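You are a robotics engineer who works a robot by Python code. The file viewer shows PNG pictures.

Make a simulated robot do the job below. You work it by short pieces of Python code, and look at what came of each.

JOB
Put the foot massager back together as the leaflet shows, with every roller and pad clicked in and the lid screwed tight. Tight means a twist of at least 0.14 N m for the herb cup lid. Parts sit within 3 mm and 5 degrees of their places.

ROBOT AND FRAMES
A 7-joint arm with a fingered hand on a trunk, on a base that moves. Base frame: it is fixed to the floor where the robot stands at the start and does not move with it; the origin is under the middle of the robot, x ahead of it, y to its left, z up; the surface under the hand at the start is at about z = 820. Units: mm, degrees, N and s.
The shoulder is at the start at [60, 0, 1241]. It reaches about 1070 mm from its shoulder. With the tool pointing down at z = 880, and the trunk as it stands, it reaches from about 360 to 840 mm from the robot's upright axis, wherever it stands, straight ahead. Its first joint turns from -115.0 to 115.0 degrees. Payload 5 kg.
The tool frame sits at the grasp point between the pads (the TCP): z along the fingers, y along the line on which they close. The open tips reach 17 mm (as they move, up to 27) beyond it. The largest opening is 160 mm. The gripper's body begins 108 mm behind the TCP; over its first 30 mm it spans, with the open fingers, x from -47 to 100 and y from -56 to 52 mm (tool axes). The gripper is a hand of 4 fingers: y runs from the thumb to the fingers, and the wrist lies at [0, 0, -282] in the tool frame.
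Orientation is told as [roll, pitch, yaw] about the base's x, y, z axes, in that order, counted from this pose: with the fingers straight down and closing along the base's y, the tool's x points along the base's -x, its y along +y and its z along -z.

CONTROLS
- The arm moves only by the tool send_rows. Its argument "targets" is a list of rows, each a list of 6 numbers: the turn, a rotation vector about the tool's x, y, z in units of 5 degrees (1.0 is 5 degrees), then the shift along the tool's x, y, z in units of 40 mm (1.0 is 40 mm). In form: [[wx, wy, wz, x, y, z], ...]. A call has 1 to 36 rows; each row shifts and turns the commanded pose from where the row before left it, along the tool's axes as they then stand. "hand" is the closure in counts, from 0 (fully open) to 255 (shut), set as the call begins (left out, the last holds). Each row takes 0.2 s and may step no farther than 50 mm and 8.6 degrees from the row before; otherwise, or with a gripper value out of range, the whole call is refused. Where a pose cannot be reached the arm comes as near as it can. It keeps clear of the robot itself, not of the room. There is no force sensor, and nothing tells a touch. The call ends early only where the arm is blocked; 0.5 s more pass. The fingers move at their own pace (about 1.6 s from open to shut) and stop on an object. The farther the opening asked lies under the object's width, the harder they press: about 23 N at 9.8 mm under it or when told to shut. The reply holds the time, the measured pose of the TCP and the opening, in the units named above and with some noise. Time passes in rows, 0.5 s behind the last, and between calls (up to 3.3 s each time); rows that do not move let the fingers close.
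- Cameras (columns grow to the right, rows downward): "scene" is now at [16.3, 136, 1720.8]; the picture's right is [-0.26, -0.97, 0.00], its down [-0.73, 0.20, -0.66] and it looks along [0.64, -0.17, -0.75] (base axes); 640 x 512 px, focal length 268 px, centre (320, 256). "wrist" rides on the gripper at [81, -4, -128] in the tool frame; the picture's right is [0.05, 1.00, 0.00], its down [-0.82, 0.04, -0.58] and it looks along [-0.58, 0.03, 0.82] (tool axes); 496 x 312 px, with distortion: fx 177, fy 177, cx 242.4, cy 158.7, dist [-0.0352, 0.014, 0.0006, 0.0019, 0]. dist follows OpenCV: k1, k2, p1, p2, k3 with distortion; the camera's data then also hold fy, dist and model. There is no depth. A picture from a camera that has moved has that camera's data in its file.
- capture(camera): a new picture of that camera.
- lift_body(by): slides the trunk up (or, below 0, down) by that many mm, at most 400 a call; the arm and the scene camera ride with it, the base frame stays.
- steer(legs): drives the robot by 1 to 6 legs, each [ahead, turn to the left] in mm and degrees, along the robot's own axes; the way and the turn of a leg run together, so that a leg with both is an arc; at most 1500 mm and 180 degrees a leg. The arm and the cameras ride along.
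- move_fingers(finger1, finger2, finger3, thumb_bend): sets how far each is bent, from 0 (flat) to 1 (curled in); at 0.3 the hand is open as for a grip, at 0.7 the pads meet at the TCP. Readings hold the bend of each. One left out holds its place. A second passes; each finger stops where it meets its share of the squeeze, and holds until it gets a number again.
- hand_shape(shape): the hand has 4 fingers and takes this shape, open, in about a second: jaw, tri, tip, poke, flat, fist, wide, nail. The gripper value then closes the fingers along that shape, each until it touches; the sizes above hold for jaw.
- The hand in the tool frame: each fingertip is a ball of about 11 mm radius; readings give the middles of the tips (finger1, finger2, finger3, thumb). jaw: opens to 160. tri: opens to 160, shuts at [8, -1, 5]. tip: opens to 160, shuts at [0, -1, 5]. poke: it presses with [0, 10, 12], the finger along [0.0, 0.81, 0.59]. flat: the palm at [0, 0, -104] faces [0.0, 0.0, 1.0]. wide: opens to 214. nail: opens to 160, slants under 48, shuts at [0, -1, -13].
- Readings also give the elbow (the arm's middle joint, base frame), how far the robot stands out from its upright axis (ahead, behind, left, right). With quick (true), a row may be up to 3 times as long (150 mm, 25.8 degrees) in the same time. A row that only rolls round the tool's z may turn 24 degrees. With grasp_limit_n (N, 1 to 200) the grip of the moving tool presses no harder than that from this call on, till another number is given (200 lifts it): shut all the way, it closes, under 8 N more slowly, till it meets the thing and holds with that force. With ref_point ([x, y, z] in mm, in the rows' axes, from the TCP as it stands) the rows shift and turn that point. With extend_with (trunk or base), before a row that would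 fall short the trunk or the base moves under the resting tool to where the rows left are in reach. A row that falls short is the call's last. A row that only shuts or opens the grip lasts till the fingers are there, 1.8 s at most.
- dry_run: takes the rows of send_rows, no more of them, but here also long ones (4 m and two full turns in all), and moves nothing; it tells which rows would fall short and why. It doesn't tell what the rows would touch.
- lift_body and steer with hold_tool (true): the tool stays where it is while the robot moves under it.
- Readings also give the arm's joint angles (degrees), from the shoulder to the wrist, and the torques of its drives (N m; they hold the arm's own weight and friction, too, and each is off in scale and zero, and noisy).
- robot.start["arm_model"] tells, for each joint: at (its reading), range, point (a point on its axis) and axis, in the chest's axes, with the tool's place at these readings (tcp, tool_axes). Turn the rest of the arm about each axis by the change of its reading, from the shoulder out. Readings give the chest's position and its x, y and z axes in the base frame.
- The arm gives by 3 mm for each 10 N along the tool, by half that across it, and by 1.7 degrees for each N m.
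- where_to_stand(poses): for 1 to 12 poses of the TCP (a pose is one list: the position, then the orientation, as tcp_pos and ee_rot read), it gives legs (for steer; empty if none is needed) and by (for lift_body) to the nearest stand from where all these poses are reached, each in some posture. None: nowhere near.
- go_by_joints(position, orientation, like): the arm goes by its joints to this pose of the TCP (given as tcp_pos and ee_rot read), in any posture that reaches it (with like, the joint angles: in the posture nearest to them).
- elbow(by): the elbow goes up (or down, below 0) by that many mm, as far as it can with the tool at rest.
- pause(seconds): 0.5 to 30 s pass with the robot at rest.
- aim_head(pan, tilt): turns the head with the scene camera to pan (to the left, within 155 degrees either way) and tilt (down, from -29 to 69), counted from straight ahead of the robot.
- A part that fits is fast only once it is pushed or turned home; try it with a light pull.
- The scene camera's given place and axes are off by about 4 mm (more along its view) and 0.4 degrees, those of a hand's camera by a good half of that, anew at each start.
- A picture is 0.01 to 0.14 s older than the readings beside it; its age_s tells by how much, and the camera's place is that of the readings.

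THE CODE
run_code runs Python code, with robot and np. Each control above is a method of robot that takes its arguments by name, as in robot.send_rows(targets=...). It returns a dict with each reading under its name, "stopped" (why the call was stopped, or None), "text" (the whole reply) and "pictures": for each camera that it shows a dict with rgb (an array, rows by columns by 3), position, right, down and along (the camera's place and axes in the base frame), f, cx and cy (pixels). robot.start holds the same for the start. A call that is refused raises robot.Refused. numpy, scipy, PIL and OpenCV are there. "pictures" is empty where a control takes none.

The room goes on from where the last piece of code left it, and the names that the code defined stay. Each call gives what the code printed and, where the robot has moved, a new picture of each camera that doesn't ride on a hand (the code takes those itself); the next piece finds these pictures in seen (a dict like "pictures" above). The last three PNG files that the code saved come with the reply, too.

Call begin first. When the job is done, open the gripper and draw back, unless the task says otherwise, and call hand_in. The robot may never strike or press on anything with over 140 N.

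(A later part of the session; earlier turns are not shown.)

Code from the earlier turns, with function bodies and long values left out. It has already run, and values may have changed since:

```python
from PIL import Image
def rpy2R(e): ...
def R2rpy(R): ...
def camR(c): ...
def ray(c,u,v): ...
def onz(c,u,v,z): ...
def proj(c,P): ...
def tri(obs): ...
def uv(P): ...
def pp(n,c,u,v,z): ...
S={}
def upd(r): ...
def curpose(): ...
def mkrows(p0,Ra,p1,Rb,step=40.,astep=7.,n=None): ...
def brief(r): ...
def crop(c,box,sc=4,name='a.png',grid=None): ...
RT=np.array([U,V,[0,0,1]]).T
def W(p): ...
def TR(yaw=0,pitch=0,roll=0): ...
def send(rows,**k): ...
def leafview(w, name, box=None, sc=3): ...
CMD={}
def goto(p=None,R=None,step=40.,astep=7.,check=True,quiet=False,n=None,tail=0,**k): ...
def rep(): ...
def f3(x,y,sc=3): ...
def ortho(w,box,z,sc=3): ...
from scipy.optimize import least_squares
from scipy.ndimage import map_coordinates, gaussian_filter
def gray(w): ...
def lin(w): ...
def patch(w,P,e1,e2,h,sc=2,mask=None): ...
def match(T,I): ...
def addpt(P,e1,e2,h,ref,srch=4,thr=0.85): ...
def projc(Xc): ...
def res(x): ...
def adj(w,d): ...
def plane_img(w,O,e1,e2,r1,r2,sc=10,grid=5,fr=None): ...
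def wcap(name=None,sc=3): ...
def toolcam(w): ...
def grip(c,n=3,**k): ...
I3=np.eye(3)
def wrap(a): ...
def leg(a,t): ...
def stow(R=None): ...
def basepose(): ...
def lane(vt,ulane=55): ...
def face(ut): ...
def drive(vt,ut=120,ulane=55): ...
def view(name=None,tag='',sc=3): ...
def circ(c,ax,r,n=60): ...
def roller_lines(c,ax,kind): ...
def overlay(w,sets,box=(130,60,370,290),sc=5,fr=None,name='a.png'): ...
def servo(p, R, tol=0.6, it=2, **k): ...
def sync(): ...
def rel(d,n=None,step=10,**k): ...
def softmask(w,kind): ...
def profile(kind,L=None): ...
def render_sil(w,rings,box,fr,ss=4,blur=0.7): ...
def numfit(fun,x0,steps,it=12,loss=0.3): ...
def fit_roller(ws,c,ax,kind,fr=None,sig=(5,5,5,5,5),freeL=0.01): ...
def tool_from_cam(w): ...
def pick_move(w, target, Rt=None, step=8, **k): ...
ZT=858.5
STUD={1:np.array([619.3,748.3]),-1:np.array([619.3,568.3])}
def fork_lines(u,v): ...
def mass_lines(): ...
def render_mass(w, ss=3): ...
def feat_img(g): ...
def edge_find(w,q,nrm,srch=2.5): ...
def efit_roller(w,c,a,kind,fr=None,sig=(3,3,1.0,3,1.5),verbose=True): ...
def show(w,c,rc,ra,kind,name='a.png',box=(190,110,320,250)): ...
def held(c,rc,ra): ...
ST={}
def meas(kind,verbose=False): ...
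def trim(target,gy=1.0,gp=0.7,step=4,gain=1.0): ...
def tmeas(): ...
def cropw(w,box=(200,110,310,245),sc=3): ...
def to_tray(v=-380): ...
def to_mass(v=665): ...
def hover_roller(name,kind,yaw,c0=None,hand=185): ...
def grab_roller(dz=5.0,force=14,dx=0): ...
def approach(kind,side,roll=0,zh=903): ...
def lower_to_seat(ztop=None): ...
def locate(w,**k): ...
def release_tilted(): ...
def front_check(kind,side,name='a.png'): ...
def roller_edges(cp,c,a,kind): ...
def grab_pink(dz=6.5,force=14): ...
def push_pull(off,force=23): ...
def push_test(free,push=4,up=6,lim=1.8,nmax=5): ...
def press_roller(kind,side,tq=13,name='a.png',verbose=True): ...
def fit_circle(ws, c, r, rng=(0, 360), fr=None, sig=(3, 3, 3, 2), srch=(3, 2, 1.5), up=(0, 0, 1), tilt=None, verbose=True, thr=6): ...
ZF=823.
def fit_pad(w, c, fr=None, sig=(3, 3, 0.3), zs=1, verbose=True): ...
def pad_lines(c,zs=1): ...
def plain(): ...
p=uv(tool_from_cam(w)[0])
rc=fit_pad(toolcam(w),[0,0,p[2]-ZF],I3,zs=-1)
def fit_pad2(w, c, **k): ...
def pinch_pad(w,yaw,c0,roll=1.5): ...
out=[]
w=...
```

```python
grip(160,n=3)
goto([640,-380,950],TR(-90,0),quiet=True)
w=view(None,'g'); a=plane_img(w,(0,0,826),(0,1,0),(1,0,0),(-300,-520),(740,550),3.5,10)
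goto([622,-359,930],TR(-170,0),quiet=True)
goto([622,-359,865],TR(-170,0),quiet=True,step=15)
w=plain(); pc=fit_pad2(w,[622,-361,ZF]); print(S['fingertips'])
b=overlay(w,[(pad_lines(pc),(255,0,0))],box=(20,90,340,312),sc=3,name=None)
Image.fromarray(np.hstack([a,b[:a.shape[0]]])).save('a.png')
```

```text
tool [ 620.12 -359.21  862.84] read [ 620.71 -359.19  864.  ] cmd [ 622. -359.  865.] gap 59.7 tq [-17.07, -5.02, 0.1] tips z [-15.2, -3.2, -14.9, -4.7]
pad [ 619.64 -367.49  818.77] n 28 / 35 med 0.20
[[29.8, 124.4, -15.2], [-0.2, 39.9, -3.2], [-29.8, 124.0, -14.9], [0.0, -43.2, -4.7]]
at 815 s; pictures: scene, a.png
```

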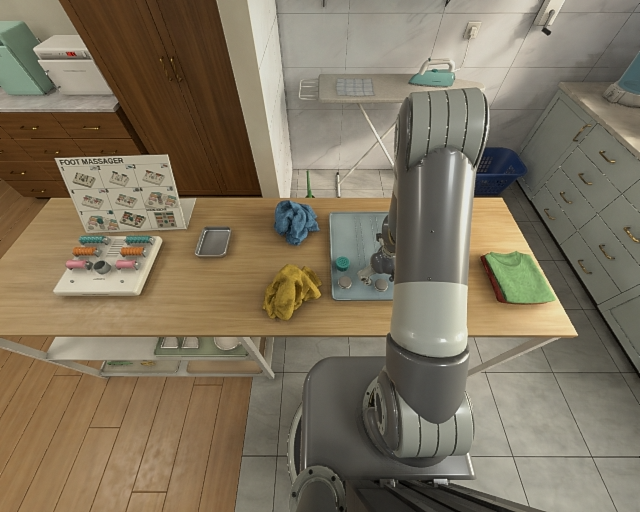

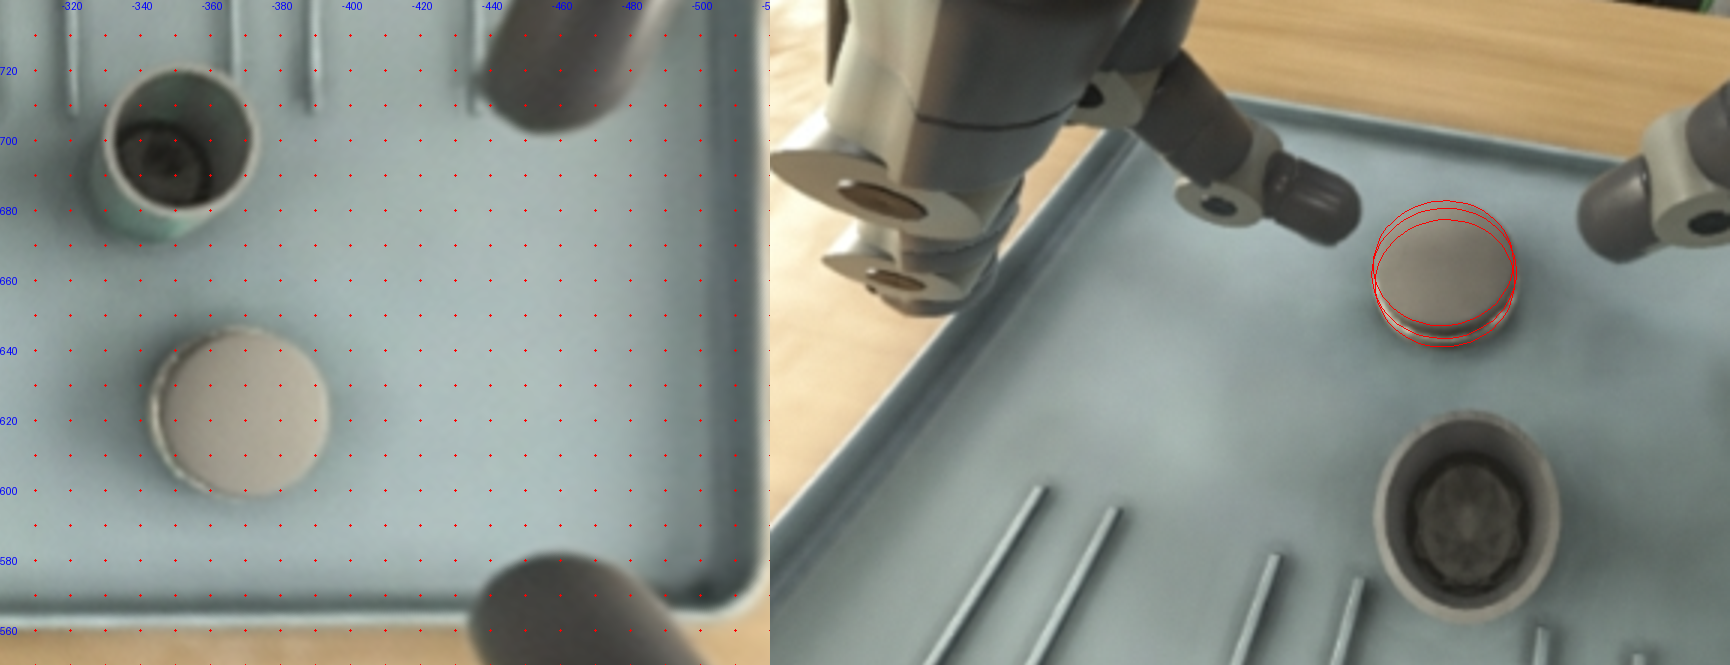

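```python
def fit_pad(w,c,fr=None,sig=(3,3,.3),zs=1,verbose=True):
    fr=RT if fr is None else fr; c=np.array(c,float); cp=fr.T@w['position']; a0=np.arctan2(cp[1]-c[1],cp[0]-c[0]); kz=1. if sig[2]>0.5 else 0.
    parts=[(23.0,15,np.arange(125,236,10)),(24.5,0,np.arange(-50,51,10)),(24.6,7,np.r_[np.arange(70,101,6),np.arange(-100,-69,6)])]
    P0=np.concatenate([np.stack([r*np.cos(a0+np.radians(t)),r*np.sin(a0+np.radians(t)),0*t+z*zs],1) for r,z,t in parts]); T=np.stack([-P0[:,1],P0[:,0],0*P0[:,0]],1)/24
    x=np.zeros(3); m=np.array([1,1,kz])
    for s in (2.5,1.5,1.2):
        P=c+x*m+P0; q=proj(w,P@fr.T); t=proj(w,(P+0.1*T)@fr.T)-q; t/=np.linalg.norm(t,axis=1,keepdims=True); n=np.stack([-t[:,1],t[:,0]],1)
        d,st_=edge_find(w,q,n,s); ok=st_>5; tg=q+d[:,None]*n
        f=lambda x: np.concatenate([(((proj(w,(c+x*m+P0)@fr.T)-tg)*n).sum(1)/0.3)[ok],x/np.array(sig)])
        so=least_squares(f,x,loss='cauchy'); x=so.x
    if verbose: print('pad',c+x*m,'n',ok.sum(),'/',len(ok),'med %.2f'%(np.median(np.abs(so.fun[:-3]))*.3))
    return c+x*m
def nail_down(yaw,c0,roll=1.5):
    R=TR(yaw,0,roll); w=plain(); pc=fit_pad2(w,[c0[0],c0[1],ZF])
    ctr=np.array([0,-1.0,0]); pick_move(w,pc-uv(R@ctr)+[0,0,22],R,step=5); w=plain(); pc=fit_pad2(w,pc)
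    pick_move(w,pc-uv(R@ctr)+[0,0,14],R,step=3); w=plain(); pc=fit_pad2(w,pc); free=S['joint torques'][1]
    pick_move(w,pc-uv(R@ctr)+[0,0,12],R,step=3); 
    grip(171,n=3,grasp_limit_n=8); w=plain()
    for i in range(7):
        rel([0,0,-1.5],step=1); w=plain()
        if S['joint torques'][1]>free+0.7: break
    p,Rt=tool_from_cam(w); print('pad in tool',Rt.T@(W(fit_pad2(w,pc))-p),S['fingertips'])
    Image.fromarray(cropw(w,(170,110,340,260),4)).save('a.png')
nail_down(-155,[622.5,-367])
```

```text
tool [ 620.31 -359.17  862.75] read [ 620.83 -359.27  864.  ] cmd [ 622. -359.  865.] gap 59.7 tq [-17.93, -4.36, -0.04] tips z [-15.2, -3.2, -14.9, -4.7]
pad [ 622.27 -365.9   823.  ] n 26 / 35 med 0.15
tool [ 623.23 -365.94  847.11] read [ 623.55 -366.96  846.  ] cmd [ 624.39 -366.63  847.28] gap 59.7 tq [-17.59, -4.54, -0.03] tips z [-15.2, -3.2, -14.9, -4.7]
pad [ 621.83 -365.56  823.  ] n 26 / 35 med 0.22
tool [ 622.19 -367.    835.86] read [ 621.65 -367.18  835.9 ] cmd [ 623.42 -367.16  837.19] gap 59.7 tq [-18.69, -3.92, 0.03] tips z [-15.2, -3.2, -14.9, -4.7]
pad [ 622.36 -365.95  823.  ] n 30 / 35 med 0.16
tool [ 621.57 -367.22  833.85] read [ 621.81 -368.37  835.2 ] cmd [ 624.01 -367.02  836.35] gap 52.5 tq [-18.35, -3.62, -0.04] tips z [-14.1, -7.7, -13.5, -9.8]
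tool [ 623.09 -366.96  833.22] read [ 621.14 -367.19  834.5 ] cmd [ 624.01 -367.02  834.85] gap 52.5 tq [-18.54, -3.73, -0.02] tips z [-14.1, -7.7, -13.5, -9.8]
tool [ 621.22 -366.06  832.12] read [ 621.98 -367.31  832.9 ] cmd [ 624.01 -367.02  833.35] gap 52.5 tq [-18.34, -3.44, 0.01] tips z [-14.1, -7.7, -13.5, -9.8]
tool [ 622.59 -367.4   830.67] read [ 622.51 -367.39  831.9 ] cmd [ 624.01 -367.02  831.85] gap 52.5 tq [-18.24, -3.29, 0.0] tips z [-14.1, -7.7, -13.5, -9.8]
tool [ 622.23 -366.87  828.52] read [ 622.85 -366.6   829.9 ] cmd [ 624.01 -367.02  830.35] gap 52.5 tq [-18.19, -3.9, 0.01] tips z [-14.1, -7.7, -13.5, -9.8]
tool [ 622.12 -366.46  828.74] read [ 622.95 -366.58  829.  ] cmd [ 624.01 -367.02  828.85] gap 52.5 tq [-18.28, -3.15, -0.08] tips z [-14.1, -7.7, -13.5, -9.8]
tool [ 621.98 -367.21  826.92] read [ 623.35 -367.93  828.4 ] cmd [ 624.01 -367.02  827.35] gap 52.7 tq [-17.53, -3.5, 0.03] tips z [-14.1, -7.7, -13.5, -10.5]
pad [ 622.01 -365.67  823.  ] n 28 / 35 med 0.37
pad in tool [ 0.66 -1.47  3.89] [[30.0, 122.8, -14.1], [0.3, 36.9, -7.7], [-30.0, 124.4, -13.5], [-0.7, -39.4, -10.5]]
at 828 s; pictures: scene, a.png
```

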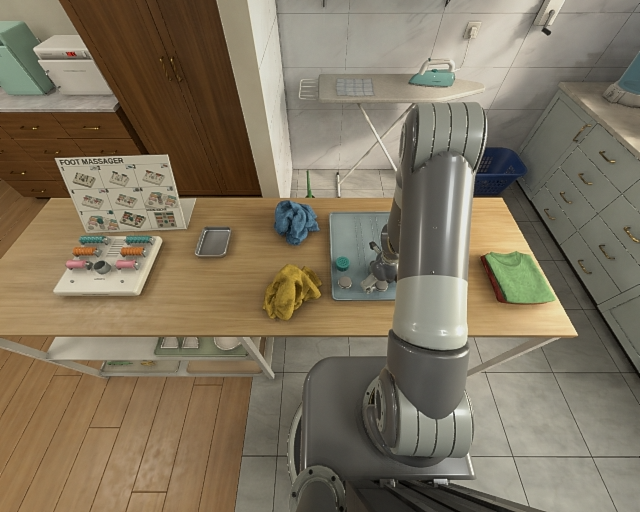

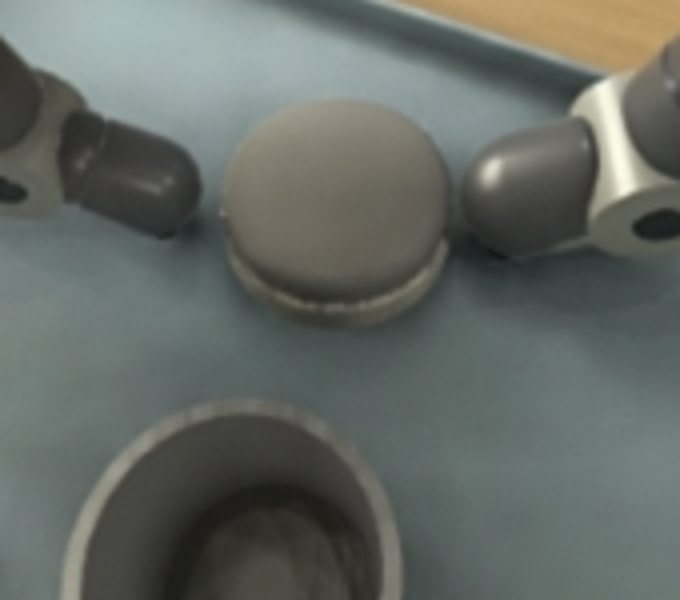

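```python
def nail_close(force=10):
    rel([0,0,0.7],step=1)
    grip(179,n=3,grasp_limit_n=6); plain(); rel([0,0,-3.5],step=1); plain()
    grip(255,n=6,grasp_limit_n=force); w=plain(); print(S['fingertips']); a=cropw(w,(170,110,340,260),4)
    rel([0,0,12],step=3); plain(); upd(robot.pause(seconds=4)); w=plain(); print(S['fingertips'])
    ST['rc']=fit_pad2(toolcam(w),[0,-1,1.5],fr=I3,zs=-1,sig=(3,3,1))
    b=overlay(toolcam(w),[(pad_lines(ST['rc'],-1),(255,0,0))],box=(170,110,340,260),sc=4,fr=I3,name=None)
    Image.fromarray(np.hstack([a,b])).save('a.png')
nail_close()
```

```text
tool [ 622.42 -367.68  826.96] read [ 622.45 -368.02  826.5 ] cmd [ 624.01 -367.02  828.05] gap 48.8 tq [-17.99, -3.48, 0.07] tips z [-14.6, -11.3, -14.9, -14.5]
tool [ 622.5  -366.93  823.73] read [ 622.82 -367.84  824.6 ] cmd [ 624.01 -367.02  824.55] gap 48.8 tq [-18.53, -3.43, 0.03] tips z [-14.6, -11.3, -14.9, -14.5]
tool [ 623.61 -369.38  826.03] read [ 623.15 -370.74  825.8 ] cmd [ 624.01 -367.02  824.55] gap 39.2 tq [-15.76, -1.76, 0.76] tips z [-0.3, -12.6, 0.2, -14.2]
[[30.6, 106.0, -0.3], [0.2, 29.3, -12.6], [-30.3, 104.4, 0.2], [-0.7, -32.2, -14.2]]
tool [ 622.62 -368.27  835.54] read [ 621.49 -366.9   835.9 ] cmd [ 624.01 -367.02  836.55] gap 39.0 tq [-18.3, -3.81, 0.0] tips z [4.0, -12.6, 3.8, -14.2]
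tool [ 622.63 -368.22  835.54] read [ 621.46 -366.81  835.9 ] cmd [ 624.01 -367.02  836.55] gap 39.0 tq [-18.43, -3.72, 0.08] tips z [4.0, -12.6, 3.8, -14.2]
[[30.0, 94.6, 4.0], [0.2, 29.3, -12.6], [-29.7, 94.5, 3.8], [-0.7, -32.2, -14.2]]
pad [-0.64 -0.09  1.75] n 26 / 35 med 0.14
at 841 s; pictures: scene, a.png
```

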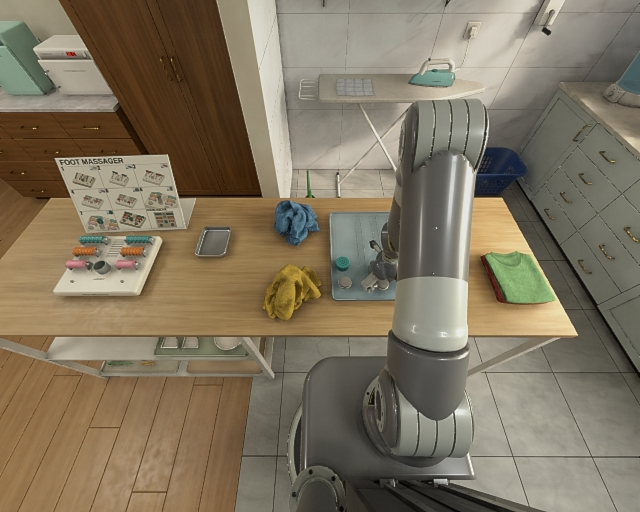

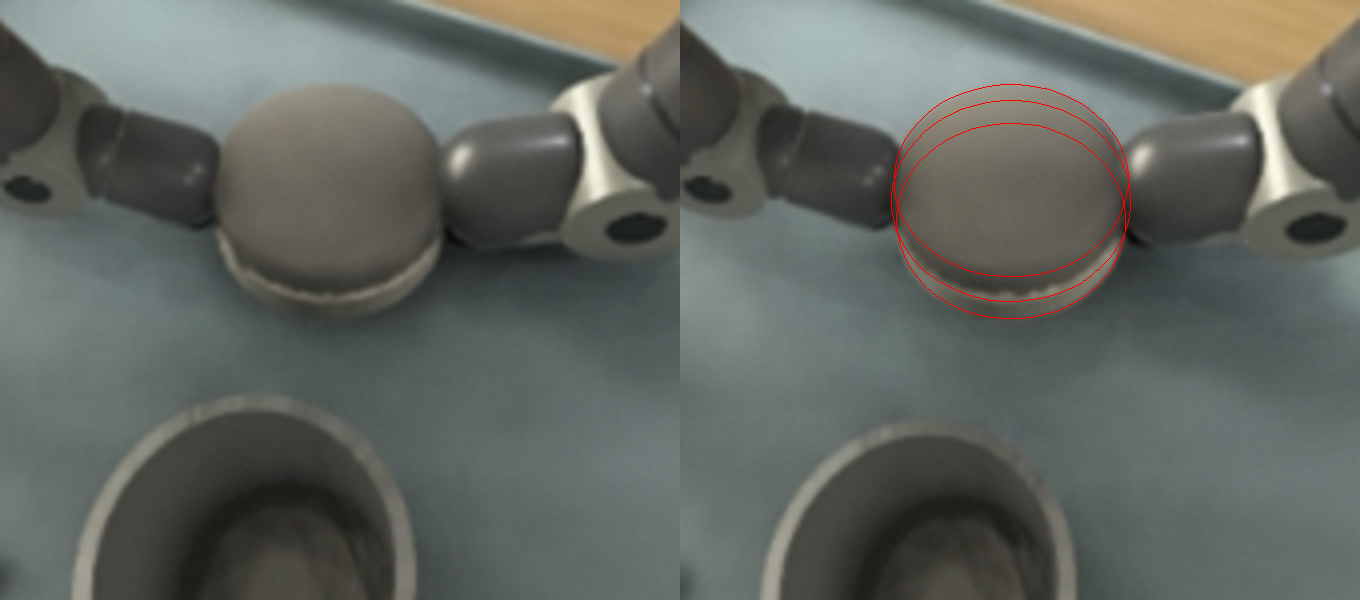

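```python
def hold_test():
    rel([0,0,10],step=5)
    for i in range(3):
        rel([0,0,12],step=12); rel([0,0,-12],step=12)
    upd(robot.pause(seconds=20)); w=plain(); print(S['fingertips'])
    rc=fit_pad2(toolcam(w),ST['rc'],fr=I3,zs=-1,sig=(3,3,1))
    overlay(toolcam(w),[(pad_lines(ST['rc'],-1),(255,0,0))],box=(170,110,340,230),sc=4,fr=I3); return rc
rc=hold_test()
```

```text
tool [ 623.28 -368.13  845.32] read [ 622.46 -367.61  846.3 ] cmd [ 624.01 -367.02  846.55] gap 38.5 tq [-17.75, -4.13, -0.07] tips z [4.0, -12.6, 3.8, -14.2]
[[30.0, 94.6, 4.0], [0.2, 29.3, -12.6], [-29.7, 94.5, 3.8], [-0.7, -32.2, -14.2]]
pad [-0.77 -0.2   1.75] n 28 / 35 med 0.30
at 866 s; pictures: scene, a.png
```

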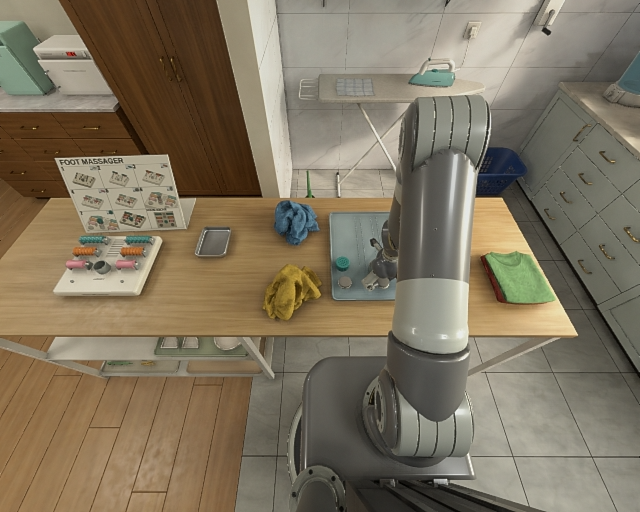

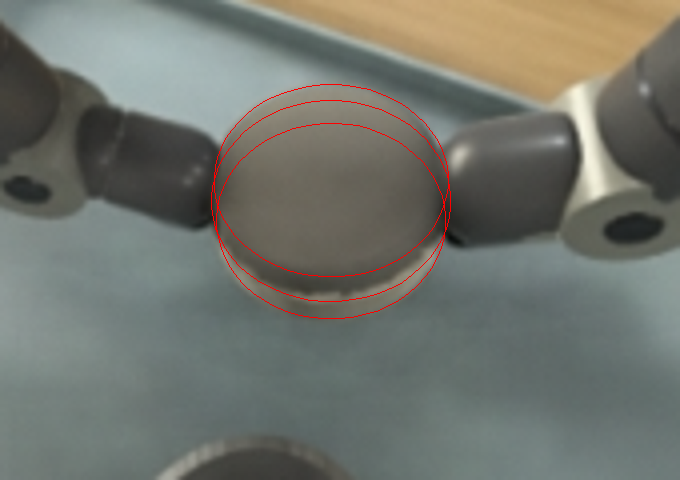

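```python
ST['rc']=rc
def pmeas(verbose=False):
    w=view(None,'m'); c=locate(w,verbose=verbose); rc=fit_pad2(toolcam(w),ST['rc'],fr=I3,zs=-1,sig=(3,3,.1),verbose=verbose)
    p,R=tool_from_cam(c or w); hc=uv(p+R@rc); ST.update(w=w,c=c,rc1=rc,hc=hc)
    print('pad at',hc,'in hand',rc,'tool',uv(p),'cmd',uv(CMD['p']),'fix',None if c is None else c['fix'][:3],'gap',S['finger_gap'],'tq',S['joint torques'][1:6:2]); return hc
def pshow():
    w,c=ST['w'],ST['c']
    i1=overlay(c or w,[(mass_lines(),(255,0,0))],box=(130,50,460,250),sc=3,name=None)
    i2=overlay(toolcam(w),[(pad_lines(ST['rc1'],-1),(255,0,0))],box=(200,110,310,210),sc=6,fr=I3,name=None)
    Image.fromarray(np.hstack([i1,i2])).save('a.png')
def pad_approach(side,yaw,roll=1.5):
    tg=np.array([*STUD[side],0]); ST['tg']=tg; R=TR(yaw,0,roll)
    goto(tg+[0,0,960],R,quiet=True); goto(tg+[0,0,900],R,quiet=True,step=15)
    hc=pmeas(True); pick_move(ST['c'] or ST['w'],uv(tool_from_cam(ST['c'] or ST['w'])[0])+tg+[0,0,878]-hc,R,step=6)
    hc=pmeas(); d=tg+[0,0,871]-hc; d[:2]*=0.8; rel(d,step=3); pmeas(True); pshow()
goto([622,-367,1010],step=20,quiet=True)
to_mass(700); print(S['finger_gap'],S['fingertips'])
pad_approach(1,0)
```

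```text
lane end [ 57.9 707.8  89.3]
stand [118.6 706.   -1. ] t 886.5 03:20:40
38.1 [[30.0, 94.6, 4.0], [-0.1, 30.3, -11.9], [-29.7, 94.5, 3.8], [-0.7, -32.2, -14.2]]
locate [ 0.07  0.24  0.02 -0.02  0.    0.08] n 7 [12, 13, 14, 15, 16, 17, 20] rms 0.18
pad [-0.58  0.8   1.75] n 26 / 35 med 0.17
pad at [620.85 748.75 898.55] in hand [-0.58  0.8   1.75] tool [620.27 747.91 900.29] cmd [619.3 748.3 900. ] fix [0.07 0.24 0.02] gap 38.1 tq [-17.45, -5.34, 0.08]
pad at [619.37 748.61 877.53] in hand [-0.54  0.89  1.75] tool [618.83 747.67 879.26] cmd [617.75 747.85 879.45] fix [-0.24 -0.22  0.46] gap 38.1 tq [-17.7, -4.98, 0.09]
locate [-0.58  0.69  0.27 -0.03 -0.02  0.21] n 4 [12, 14, 16, 20] rms 0.05
pad [-0.58  0.79  1.75] n 28 / 35 med 0.15
pad at [619.44 747.61 870.84] in hand [-0.58  0.79  1.75] tool [618.86 746.77 872.57] cmd [617.7  747.61 872.92] fix [-0.58  0.69  0.27] gap 38.1 tq [-17.56, -4.53, 0.08]
at 895 s; pictures: scene, a.png
```

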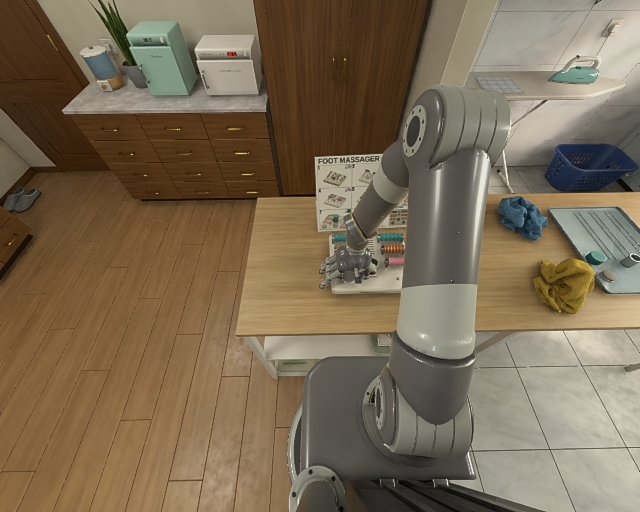

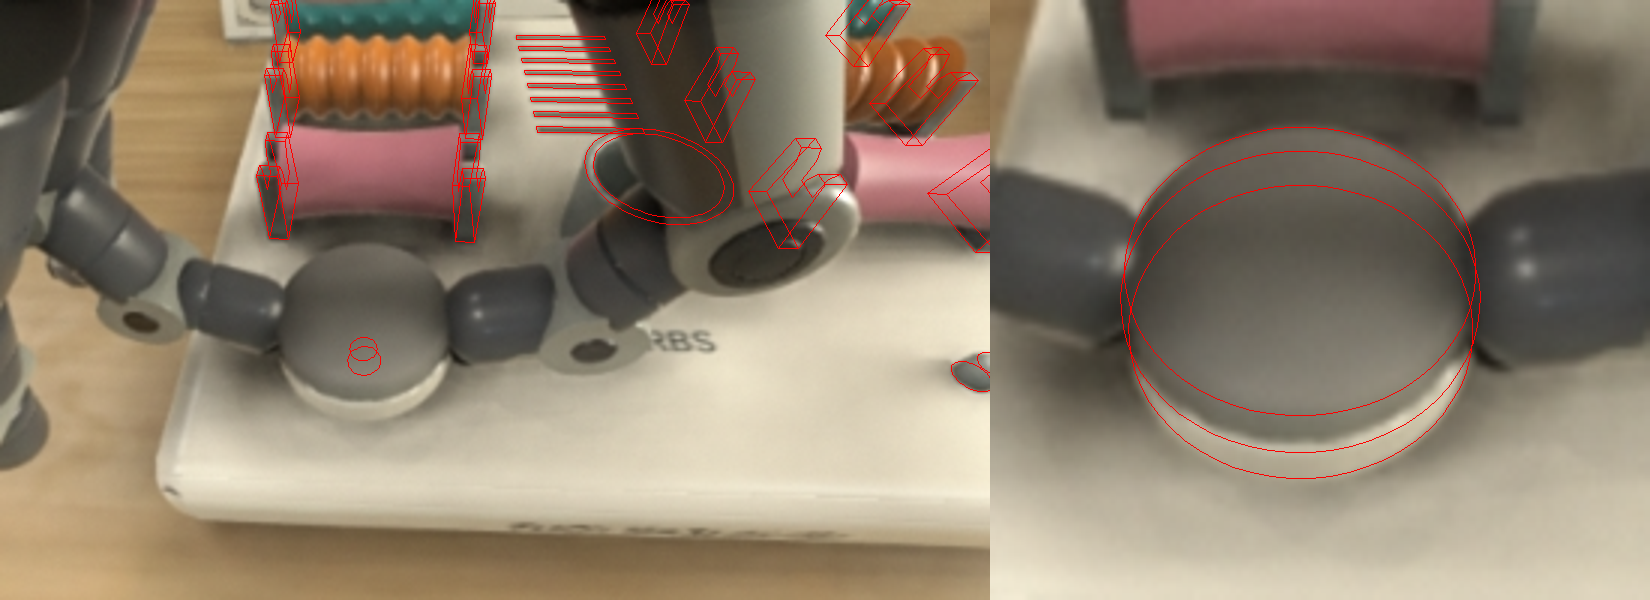

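```python
def pad_down():
    free=S['joint torques'][1]; d=ST['tg']-ST['hc']; rel([0.7*d[0],0.7*d[1],-3],step=1.5); pmeas()
    for i in range(6):
        rel([0,0,-2],step=1); pmeas()
        if S['joint torques'][1]>free+1.0: break
    pshow()
pad_down()
```

```text
pad at [619.5  747.77 868.08] in hand [-0.58  0.85  1.75] tool [618.92 746.87 869.8 ] cmd [617.6  748.09 869.92] fix [-0.31  0.15  0.41] gap 38.1 tq [-18.08, -4.45, 0.1]
pad at [619.33 747.9  866.46] in hand [-0.58  0.9   1.75] tool [618.75 746.95 868.19] cmd [617.6  748.09 867.92] fix [-0.9  -1.16 -0.32] gap 38.1 tq [-17.68, -4.32, 0.01]
pad at [619.33 748.26 864.29] in hand [-0.63  0.88  1.75] tool [618.7  747.33 866.02] cmd [617.6  748.09 865.92] fix [-0.54  0.87  0.34] gap 38.1 tq [-18.4, -4.13, 0.04]
pad at [619.38 748.33 862.36] in hand [-0.63  0.91  1.75] tool [618.75 747.37 864.09] cmd [617.6  748.09 863.92] fix [-0.87  0.56  0.27] gap 38.1 tq [-18.66, -4.67, 0.07]
pad at [623.89 750.31 860.66] in hand [-5.19  2.67  1.75] tool [618.7  747.6  862.34] cmd [617.6  748.09 861.92] fix [-1.2  -0.37  0.28] gap 37.5 tq [-17.99, -4.33, 0.11]
pad at [619.31 748.47 858.5 ] in hand [-0.35  0.78  1.75] tool [618.96 747.64 860.23] cmd [617.6  748.09 859.92] fix [-0.53 -0.13 -0.02] gap 37.5 tq [-18.29, -4.53, 0.01]
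pad at [619.57 748.81 858.04] in hand [-0.52  0.83  1.75] tool [619.05 747.94 859.77] cmd [617.6  748.09 857.92] fix [-0.63 -0.15 -0.01] gap 38.1 tq [-16.76, -4.08, 0.01]
at 903 s; pictures: scene, a.png
```

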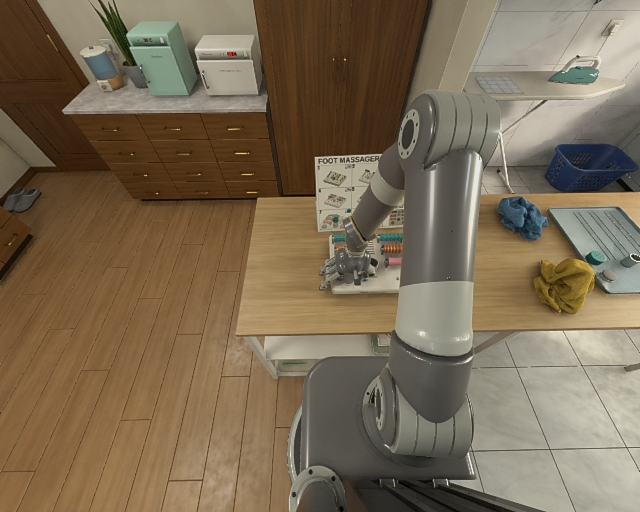

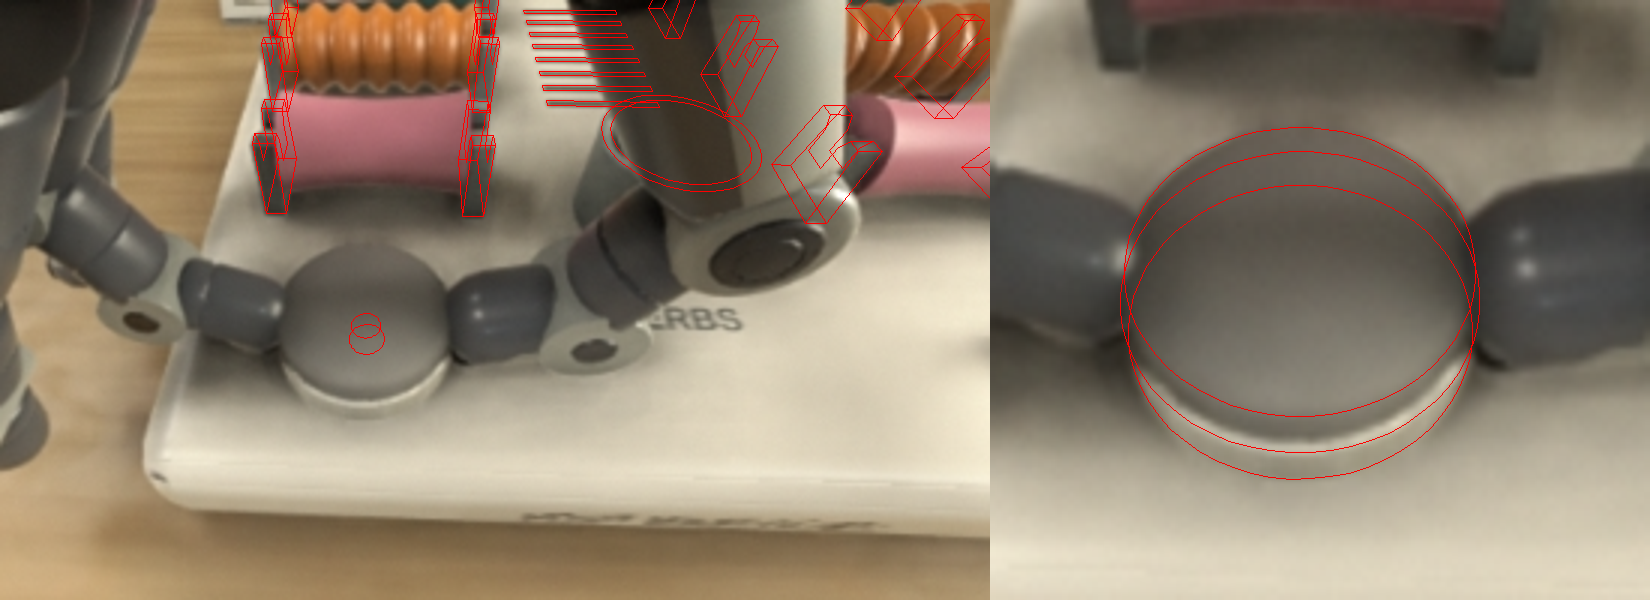

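```python
rel([0,0,-3.5],step=1); tmeas()
rel([0,0,5.3],step=1.5); tmeas()
rel([0,0,0.8],step=1); tmeas()
rel([0,0,0.7],step=1); tmeas()
rel([0,0,-4],step=1); pmeas(); print(S['fingertips'])
```

```text
tool [618.96 747.85 858.55] read [619.58 748.71 859.7 ] cmd [617.6  748.09 854.42] fix [-0.58 -0.68  0.38] gap 39.7 tq [-13.99, -2.38, 0.13] tips z [4.0, -11.9, 3.8, -14.2]
tool [619.04 748.01 859.7 ] read [618.97 749.6  860.6 ] cmd [617.6  748.09 859.72] fix [1.32 0.01 0.3 ] gap 38.5 tq [-16.61, -3.07, 0.43] tips z [4.0, -11.9, 3.8, -14.2]
tool [619.04 747.61 860.07] read [619.04 749.31 861.1 ] cmd [617.6  748.09 860.52] fix [ 1.23 -0.16  0.22] gap 38.0 tq [-18.12, -4.23, 0.12] tips z [4.0, -11.9, 3.8, -13.6]
tool [618.76 747.3  860.44] read [619.12 748.   860.8 ] cmd [617.6  748.09 861.22] fix [ 0.23 -0.46 -0.72] gap 37.6 tq [-17.52, -3.63, 0.49] tips z [4.0, -10.8, 3.8, -13.6]
pad at [620.02 748.79 857.76] in hand [-1.01  1.11  1.75] tool [619.01 747.63 859.48] cmd [617.6  748.09 857.22] fix [-0.7  -0.68  0.75] gap 38.6 tq [-15.13, -3.96, -0.05]
[[30.0, 94.6, 4.0], [-0.2, 30.0, -12.2], [-29.7, 94.5, 3.8], [-0.3, -32.2, -13.9]]
at 909 s; pictures: scene
```

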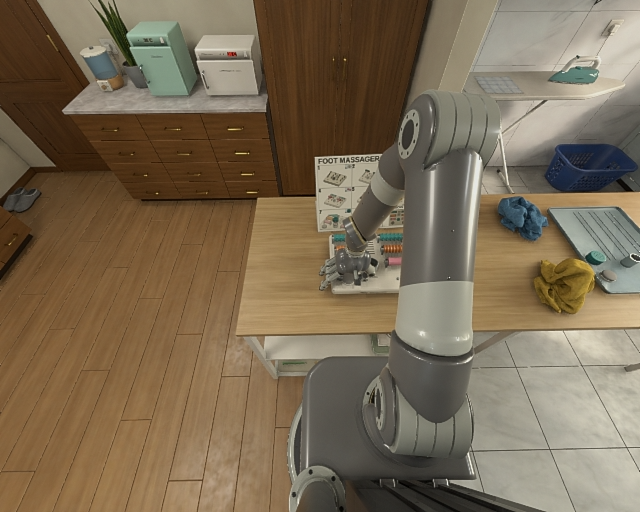

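```python
def nail_release():
    rel([0,0,2.5],step=1); grip(180,n=3); rel([0,0,8],step=2); rel([0,0,70],step=10)
def press_pad(side,Fmax=22):
    u,v=STUD[side]; R=TR(-90,0)
    goto([u-10,v,960],R,quiet=True)
    if S['shape']!='jaw': upd(robot.hand_shape(shape='jaw'))
    grip(236,n=3,grasp_limit_n=23); upd(robot.pause(seconds=1.0)); print(S['fingertips'])
    f=np.array(S['fingertips']); yo=(f[1,1]+f[3,1])/2
    goto([u-yo,v,906],R,quiet=True,step=15); w=tmeas(); free=S['joint torques'][1]; lever=(u-180)/1000
    pick_move(ST['c'] or w,[u-yo,v,898],R,step=4)
    for k in range(9):
        rel([0,0,-3],step=1.5); tmeas(); F=(S['joint torques'][1]-free)/lever
        if F>Fmax: break
    print('force about %.0f N'%F,S['fingertips']); Image.fromarray(cropw(ST['w'],(170,110,330,260),4)).save('a.png')
    rel([0,0,70],step=8)
nail_release()
w=view(None,'m'); c=locate(w) or w; fit_pad2(c,[*STUD[1],ZT])
overlay(c,[(pad_lines([*STUD[1],ZT]),(255,0,0))],box=(190,150,310,270),sc=5,name='b.png')
press_pad(1)
```

```text
locate [-0.06  0.09  0.2  -0.05 -0.06 -0.02] n 7 [12, 13, 14, 15, 16, 17, 20] rms 0.31
pad [619.51 748.72 858.5 ] n 31 / 35 med 0.11
[[30.2, 16.5, 4.8], [0.3, 16.1, 5.7], [-29.7, 17.3, 6.2], [0.1, -17.7, 4.2]]
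locate: too few 1
tool [621.72 747.08 905.93] read [621.98 748.52 905.4 ] cmd [620.1 748.3 906. ] fix None gap 10.9 tq [-17.04, -5.37, -0.04] tips z [4.8, 5.7, 6.2, 4.2]
locate: too few 1
tool [619.92 748.63 897.39] read [620.51 749.12 897.2 ] cmd [618.48 749.52 895.07] fix None gap 11.8 tq [-15.32, -3.63, 0.13] tips z [4.8, 5.7, 6.2, 4.2]
locate: too few 1
tool [620.27 748.69 897.28] read [621.14 749.05 897.9 ] cmd [618.48 749.52 892.07] fix None gap 11.7 tq [-12.7, -3.43, 0.09] tips z [4.8, 5.8, 6.2, 4.2]
locate: too few 1
tool [621.77 749.08 896.2 ] read [620.57 750.26 897.1 ] cmd [618.48 749.52 889.07] fix None gap 11.7 tq [-10.27, -1.77, -0.02] tips z [4.8, 5.8, 6.2, 4.2]
locate: too few 1
tool [619.53 749.37 895.94] read [620.74 750.4  897.1 ] cmd [618.48 749.52 886.07] fix None gap 11.6 tq [-7.94, -1.58, -0.22] tips z [4.8, 5.8, 6.2, 4.2]
locate: too few 1
tool [619.46 749.42 895.65] read [620.74 750.4  896.8 ] cmd [618.48 749.52 883.07] fix None gap 13.2 tq [-6.35, -0.99, -0.28] tips z [4.8, 5.8, 6.2, 4.2]
force about 24 N [[30.2, 16.5, 4.8], [-0.5, 16.1, 5.8], [-29.7, 17.3, 6.2], [0.1, -18.4, 4.2]]
at 934 s; pictures: scene, b.png, a.png
```

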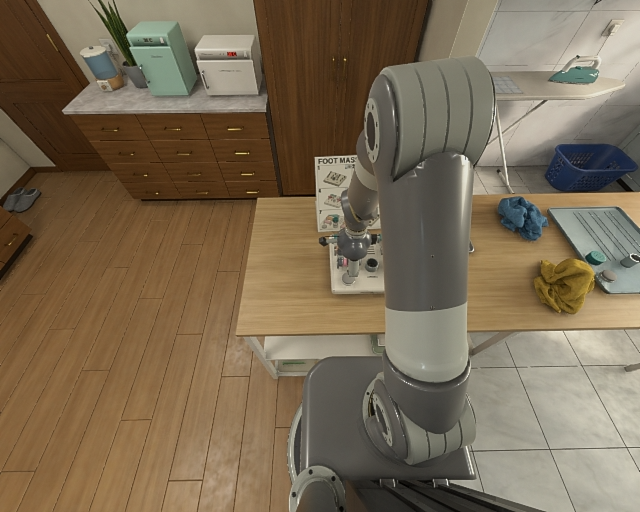

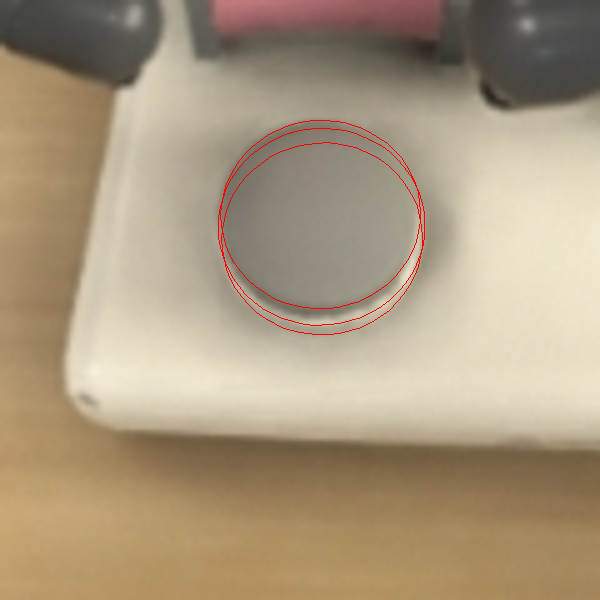

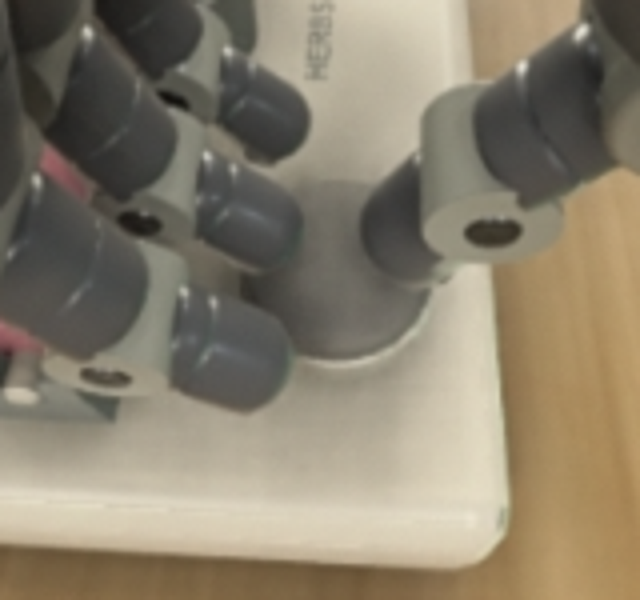

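```python
def pad_pulltest(side,yaw,nmax=7):
    u,v=STUD[side]; R=TR(yaw,0,1.5)
    goto([u,v,970],R,quiet=True); upd(robot.hand_shape(shape='nail')); grip(171,n=4,grasp_limit_n=8); upd(robot.pause(seconds=1))
    goto([u,v,895],R,quiet=True,step=15); w=plain(); pc=fit_pad2(w,[u,v,ZT]); ctr=np.array([0,-1.,0])
    pick_move(w,pc-uv(R@ctr)+[0,0,14],R,step=4); w=plain(); pc=fit_pad2(w,pc)
    pick_move(w,pc-uv(R@ctr)+[0,0,6.0],R,step=2); w=plain()
    grip(179,n=3,grasp_limit_n=6); rel([0,0,-4.5],step=1); plain()
    grip(255,n=6,grasp_limit_n=14); w=plain(); print(S['fingertips']); ims=[cropw(w,(190,110,330,230))]; n=0
    for i in range(nmax):
        rel([0,0,0.8],step=1); n+=0.8; w=plain()
        if S['joint torques'][1]<-19.6: break
    ims.append(cropw(w,(190,110,330,230))); Image.fromarray(np.hstack(ims)).save('a.png'); return n
n=pad_pulltest(1,0)
```

```text
tool [621.45 747.12 895.37] read [621.67 748.97 895.6 ] cmd [619.3 748.3 895. ] gap 53.1 tq [-17.81, -4.62, 0.03] tips z [-15.8, -7.6, -13.3, -10.3]
pad [620.45 748.24 858.5 ] n 29 / 35 med 0.20
tool [619.94 749.17 872.38] read [619.42 749.9  873.9 ] cmd [618.3  750.42 872.15] gap 53.1 tq [-17.75, -5.03, 0.0] tips z [-15.8, -7.6, -13.3, -10.3]
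pad [619.63 748.5  858.5 ] n 31 / 35 med 0.24
tool [619.64 749.71 863.89] read [618.09 750.84 865.2 ] cmd [618.   750.75 864.3 ] gap 53.1 tq [-17.75, -4.34, -0.02] tips z [-15.8, -7.6, -13.3, -10.3]
tool [619.01 749.29 860.26] read [618.18 749.94 859.7 ] cmd [618.   750.75 859.8 ] gap 48.0 tq [-17.86, -4.07, 0.02] tips z [-15.8, -11.4, -15.6, -14.5]
tool [619.12 748.96 861.31] read [618.72 751.7  859.  ] cmd [618.   750.75 859.8 ] gap 38.2 tq [-17.77, -4.51, -0.07] tips z [3.9, -12.4, 4.8, -13.5]
[[30.2, 96.0, 3.9], [0.1, 29.0, -12.4], [-30.3, 94.3, 4.8], [-0.4, -33.2, -13.5]]
tool [619.12 748.96 861.31] read [618.72 751.7  859.  ] cmd [618.   750.75 860.6 ] gap 38.2 tq [-18.21, -4.81, -0.05] tips z [3.9, -12.4, 4.8, -13.5]
tool [619.09 749.03 861.5 ] read [618.72 751.7  859.2 ] cmd [618.   750.75 861.4 ] gap 37.7 tq [-18.85, -4.66, -0.03] tips z [3.9, -12.4, 4.8, -13.5]
tool [618.4  748.99 859.67] read [618.92 750.31 860.2 ] cmd [618.   750.75 862.2 ] gap 37.2 tq [-19.53, -5.41, -0.06] tips z [3.9, -12.4, 4.8, -13.5]
tool [618.45 748.96 859.89] read [618.94 750.21 860.5 ] cmd [618.   750.75 863.  ] gap 37.1 tq [-19.93, -5.51, -0.07] tips z [3.9, -12.4, 4.8, -12.4]
at 957 s; pictures: scene, a.png
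```

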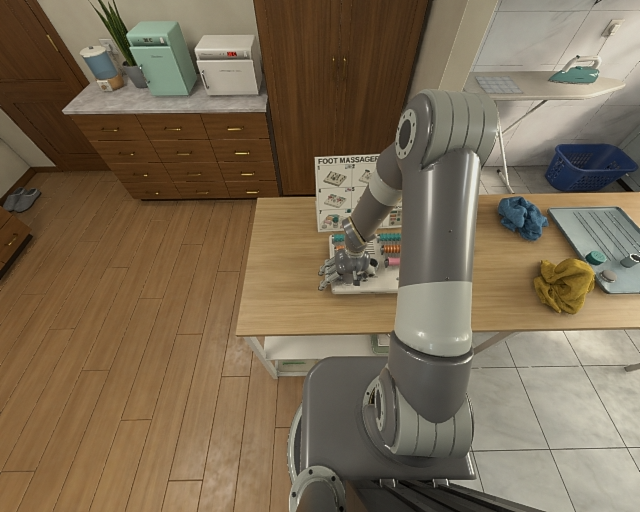

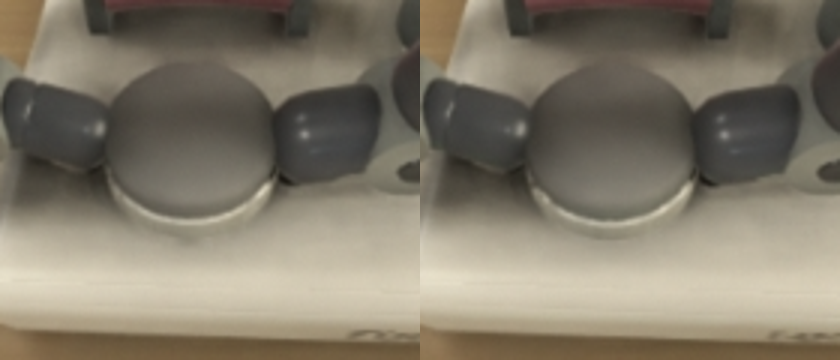

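```python
rel([0,0,-n-3],step=1.5); plain(); nail_release()
w=view(None,'m'); c=locate(w) or w; fit_pad2(c,[*STUD[1],ZT])
rel([0,0,40],step=20); upd(robot.hand_shape(shape='jaw'))
to_tray(-290)
goto([632,-240,980],TR(-180,0),quiet=True,hand=236)
goto([632,-233,900],TR(-180,0),quiet=True,step=20)
w=plain(); print(S['fingertips']); Image.fromarray(w['rgb'][::-1,::-1]).resize((992,624),Image.BICUBIC).save('a.png')
```

```text
tool [618.43 749.56 859.86] read [618.56 749.61 859.9 ] cmd [618.   750.75 856.8 ] gap 38.1 tq [-16.0, -5.12, -0.48] tips z [3.4, -12.4, 4.8, -14.4]
locate [ 0.29  1.07  0.2  -0.05 -0.02 -0.09] n 6 [12, 14, 15, 16, 17, 20] rms 0.10
pad [619.92 748.88 858.5 ] n 30 / 35 med 0.21
lane end [  57.  -284.2  -90.3]
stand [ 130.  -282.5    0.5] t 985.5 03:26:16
tool [ 634.16 -231.94  898.38] read [ 632.72 -232.66  898.1 ] cmd [ 632. -233.  900.] gap 12.5 tq [-17.67, -5.05, 0.03] tips z [5.3, 7.5, 5.1, 3.4]
[[30.1, 17.4, 5.3], [0.0, 16.7, 7.5], [-30.3, 16.6, 5.1], [-0.3, -18.6, 3.4]]
at 991 s; pictures: scene, a.png
```

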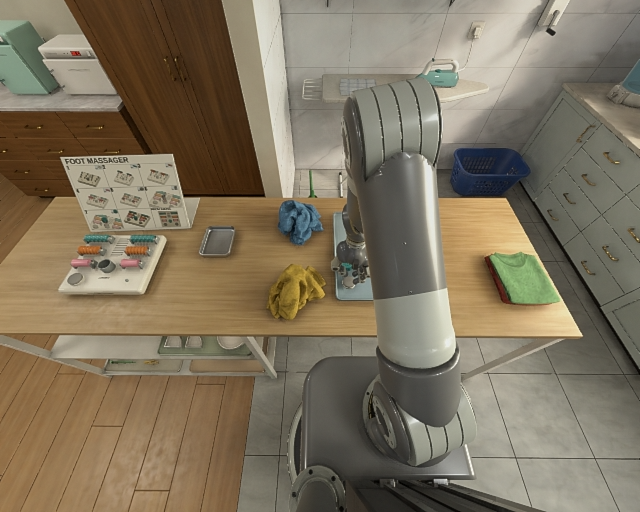

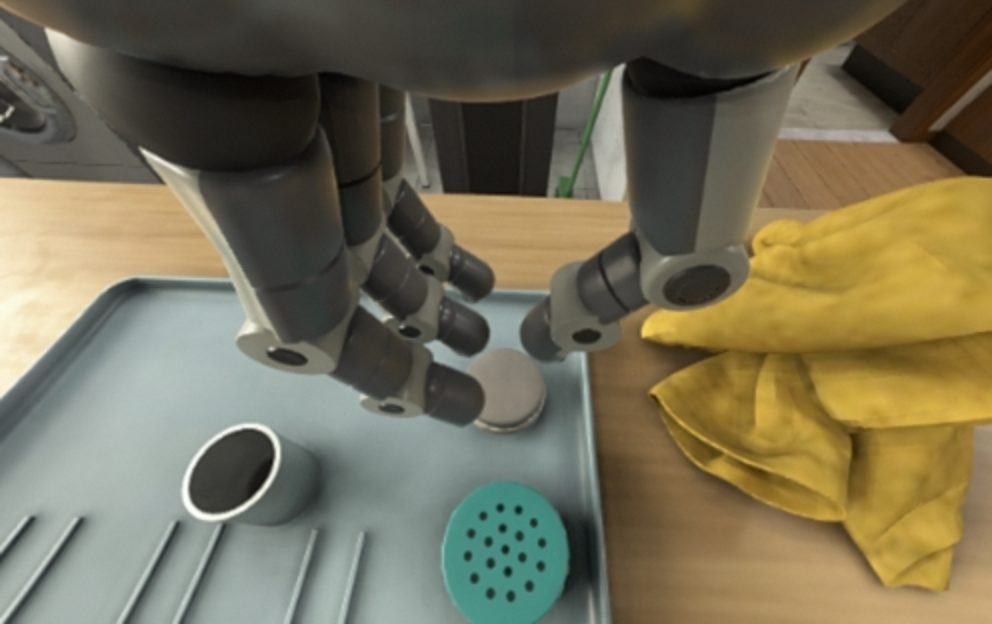

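```python
pc=fit_pad2(w,[632,-232,ZF]); R=TR(-180,0)
pick_move(w,[pc[0],pc[1]-2,866],R,step=6); w=plain(); free=S['joint torques'][1]
for i in range(6):
    rel([0,0,-1.5],step=1); w=plain()
    if S['joint torques'][1]>free+1.2: break
a=cropw(w,(100,110,400,290),2)
rel([-4,-25,0],step=3); w=plain(); b=cropw(w,(100,110,400,290),2)
Image.fromarray(np.hstack([a,b])).save('a.png')
```

```text
pad [ 635.11 -232.96  823.  ] n 20 / 35 med 0.09
tool [ 633.52 -236.08  866.47] read [ 633.01 -235.36  865.9 ] cmd [ 632.95 -236.02  867.62] gap 12.5 tq [-17.67, -4.47, -0.02] tips z [5.3, 7.5, 5.1, 3.4]
tool [ 632.63 -235.8   865.05] read [ 633.99 -235.66  865.6 ] cmd [ 632.95 -236.02  866.12] gap 12.5 tq [-17.72, -4.55, 0.04] tips z [5.3, 7.5, 5.1, 3.4]
tool [ 634.41 -235.57  864.98] read [ 633.53 -235.86  865.2 ] cmd [ 632.95 -236.02  864.62] gap 12.5 tq [-18.07, -4.52, 0.02] tips z [5.3, 7.5, 5.1, 3.4]
tool [ 634.42 -236.16  863.33] read [ 634.14 -236.34  862.8 ] cmd [ 632.95 -236.02  863.12] gap 12.5 tq [-17.69, -4.48, 0.02] tips z [5.3, 7.5, 5.1, 3.4]
tool [ 634.14 -235.47  862.04] read [ 633.13 -235.44  861.3 ] cmd [ 632.95 -236.02  861.62] gap 12.5 tq [-18.96, -4.68, 0.07] tips z [5.3, 7.5, 5.1, 3.4]
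tool [ 634.15 -235.5   861.72] read [ 633.15 -235.54  860.9 ] cmd [ 632.95 -236.02  860.12] gap 12.6 tq [-17.43, -4.19, 0.08] tips z [5.3, 6.3, 5.7, 3.4]
tool [ 634.23 -235.52  861.48] read [ 633.66 -235.53  861.9 ] cmd [ 632.95 -236.02  858.62] gap 12.6 tq [-16.53, -3.99, 0.04] tips z [5.3, 6.3, 5.7, 3.4]
tool [ 631.5  -261.45  859.95] read [ 629.97 -259.27  860.6 ] cmd [ 628.95 -261.02  858.62] gap 11.6 tq [-15.6, -3.63, -0.08] tips z [5.3, 5.6, 7.2, 4.2]
at 1002 s; pictures: scene, a.png
```

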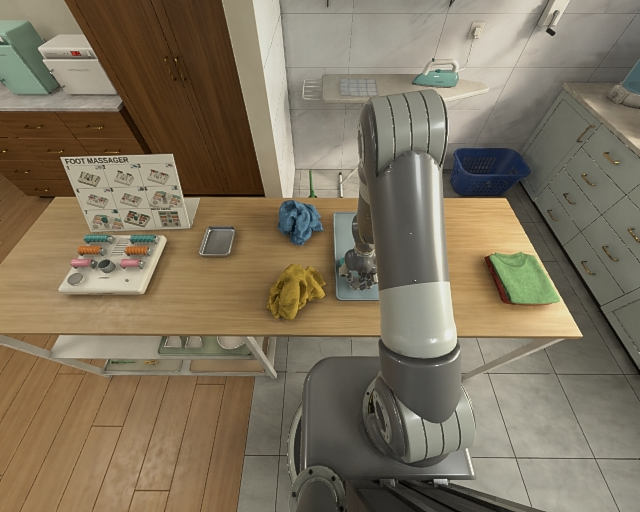

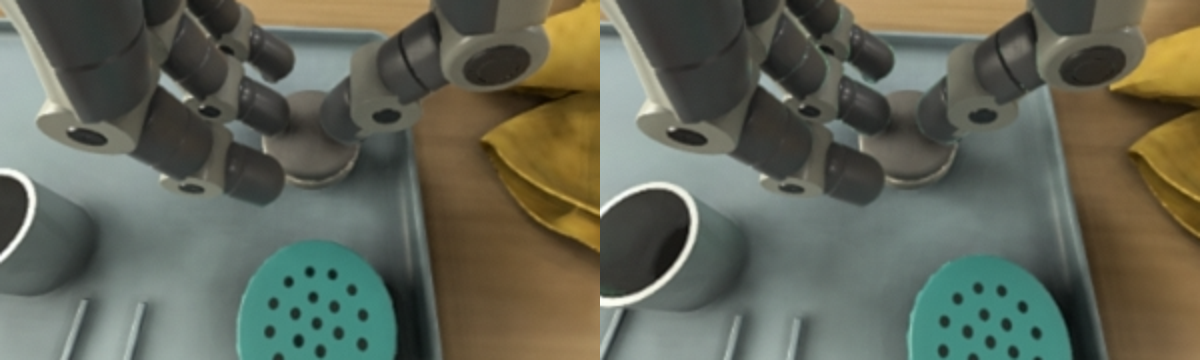

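```python
rel([-12,-36,0],step=3); w=plain(); rel([0,0,20],step=4); rel([0,0,90],step=15)
upd(robot.hand_shape(shape='nail')); grip(160,n=4,grasp_limit_n=8); upd(robot.pause(seconds=1))
goto([620,-296,900],TR(-175,0),quiet=True,step=20); w=plain(); print(S['fingertips'])
pc=fit_pad2(w,[620,-296,ZF])
overlay(w,[(pad_lines(pc),(255,0,0))],box=(20,90,420,312),sc=2)
```

```text
tool [ 617.87 -297.47  861.11] read [ 618.56 -295.87  861.7 ] cmd [ 616.95 -297.02  858.62] gap 11.6 tq [-15.16, -3.15, -0.05] tips z [5.3, 7.6, 6.2, 4.1]
tool [ 622.45 -295.64  899.27] read [ 622.27 -295.98  900.7 ] cmd [ 620. -296.  900.] gap 59.6 tq [-17.21, -4.94, 0.03] tips z [-12.9, -2.5, -14.7, -4.9]
[[30.1, 122.9, -12.9], [-0.2, 40.3, -2.5], [-30.3, 125.7, -14.7], [0.4, -41.6, -4.9]]
pad [ 619.58 -293.68  823.  ] n 32 / 35 med 0.20
at 1015 s; pictures: scene, a.png
```

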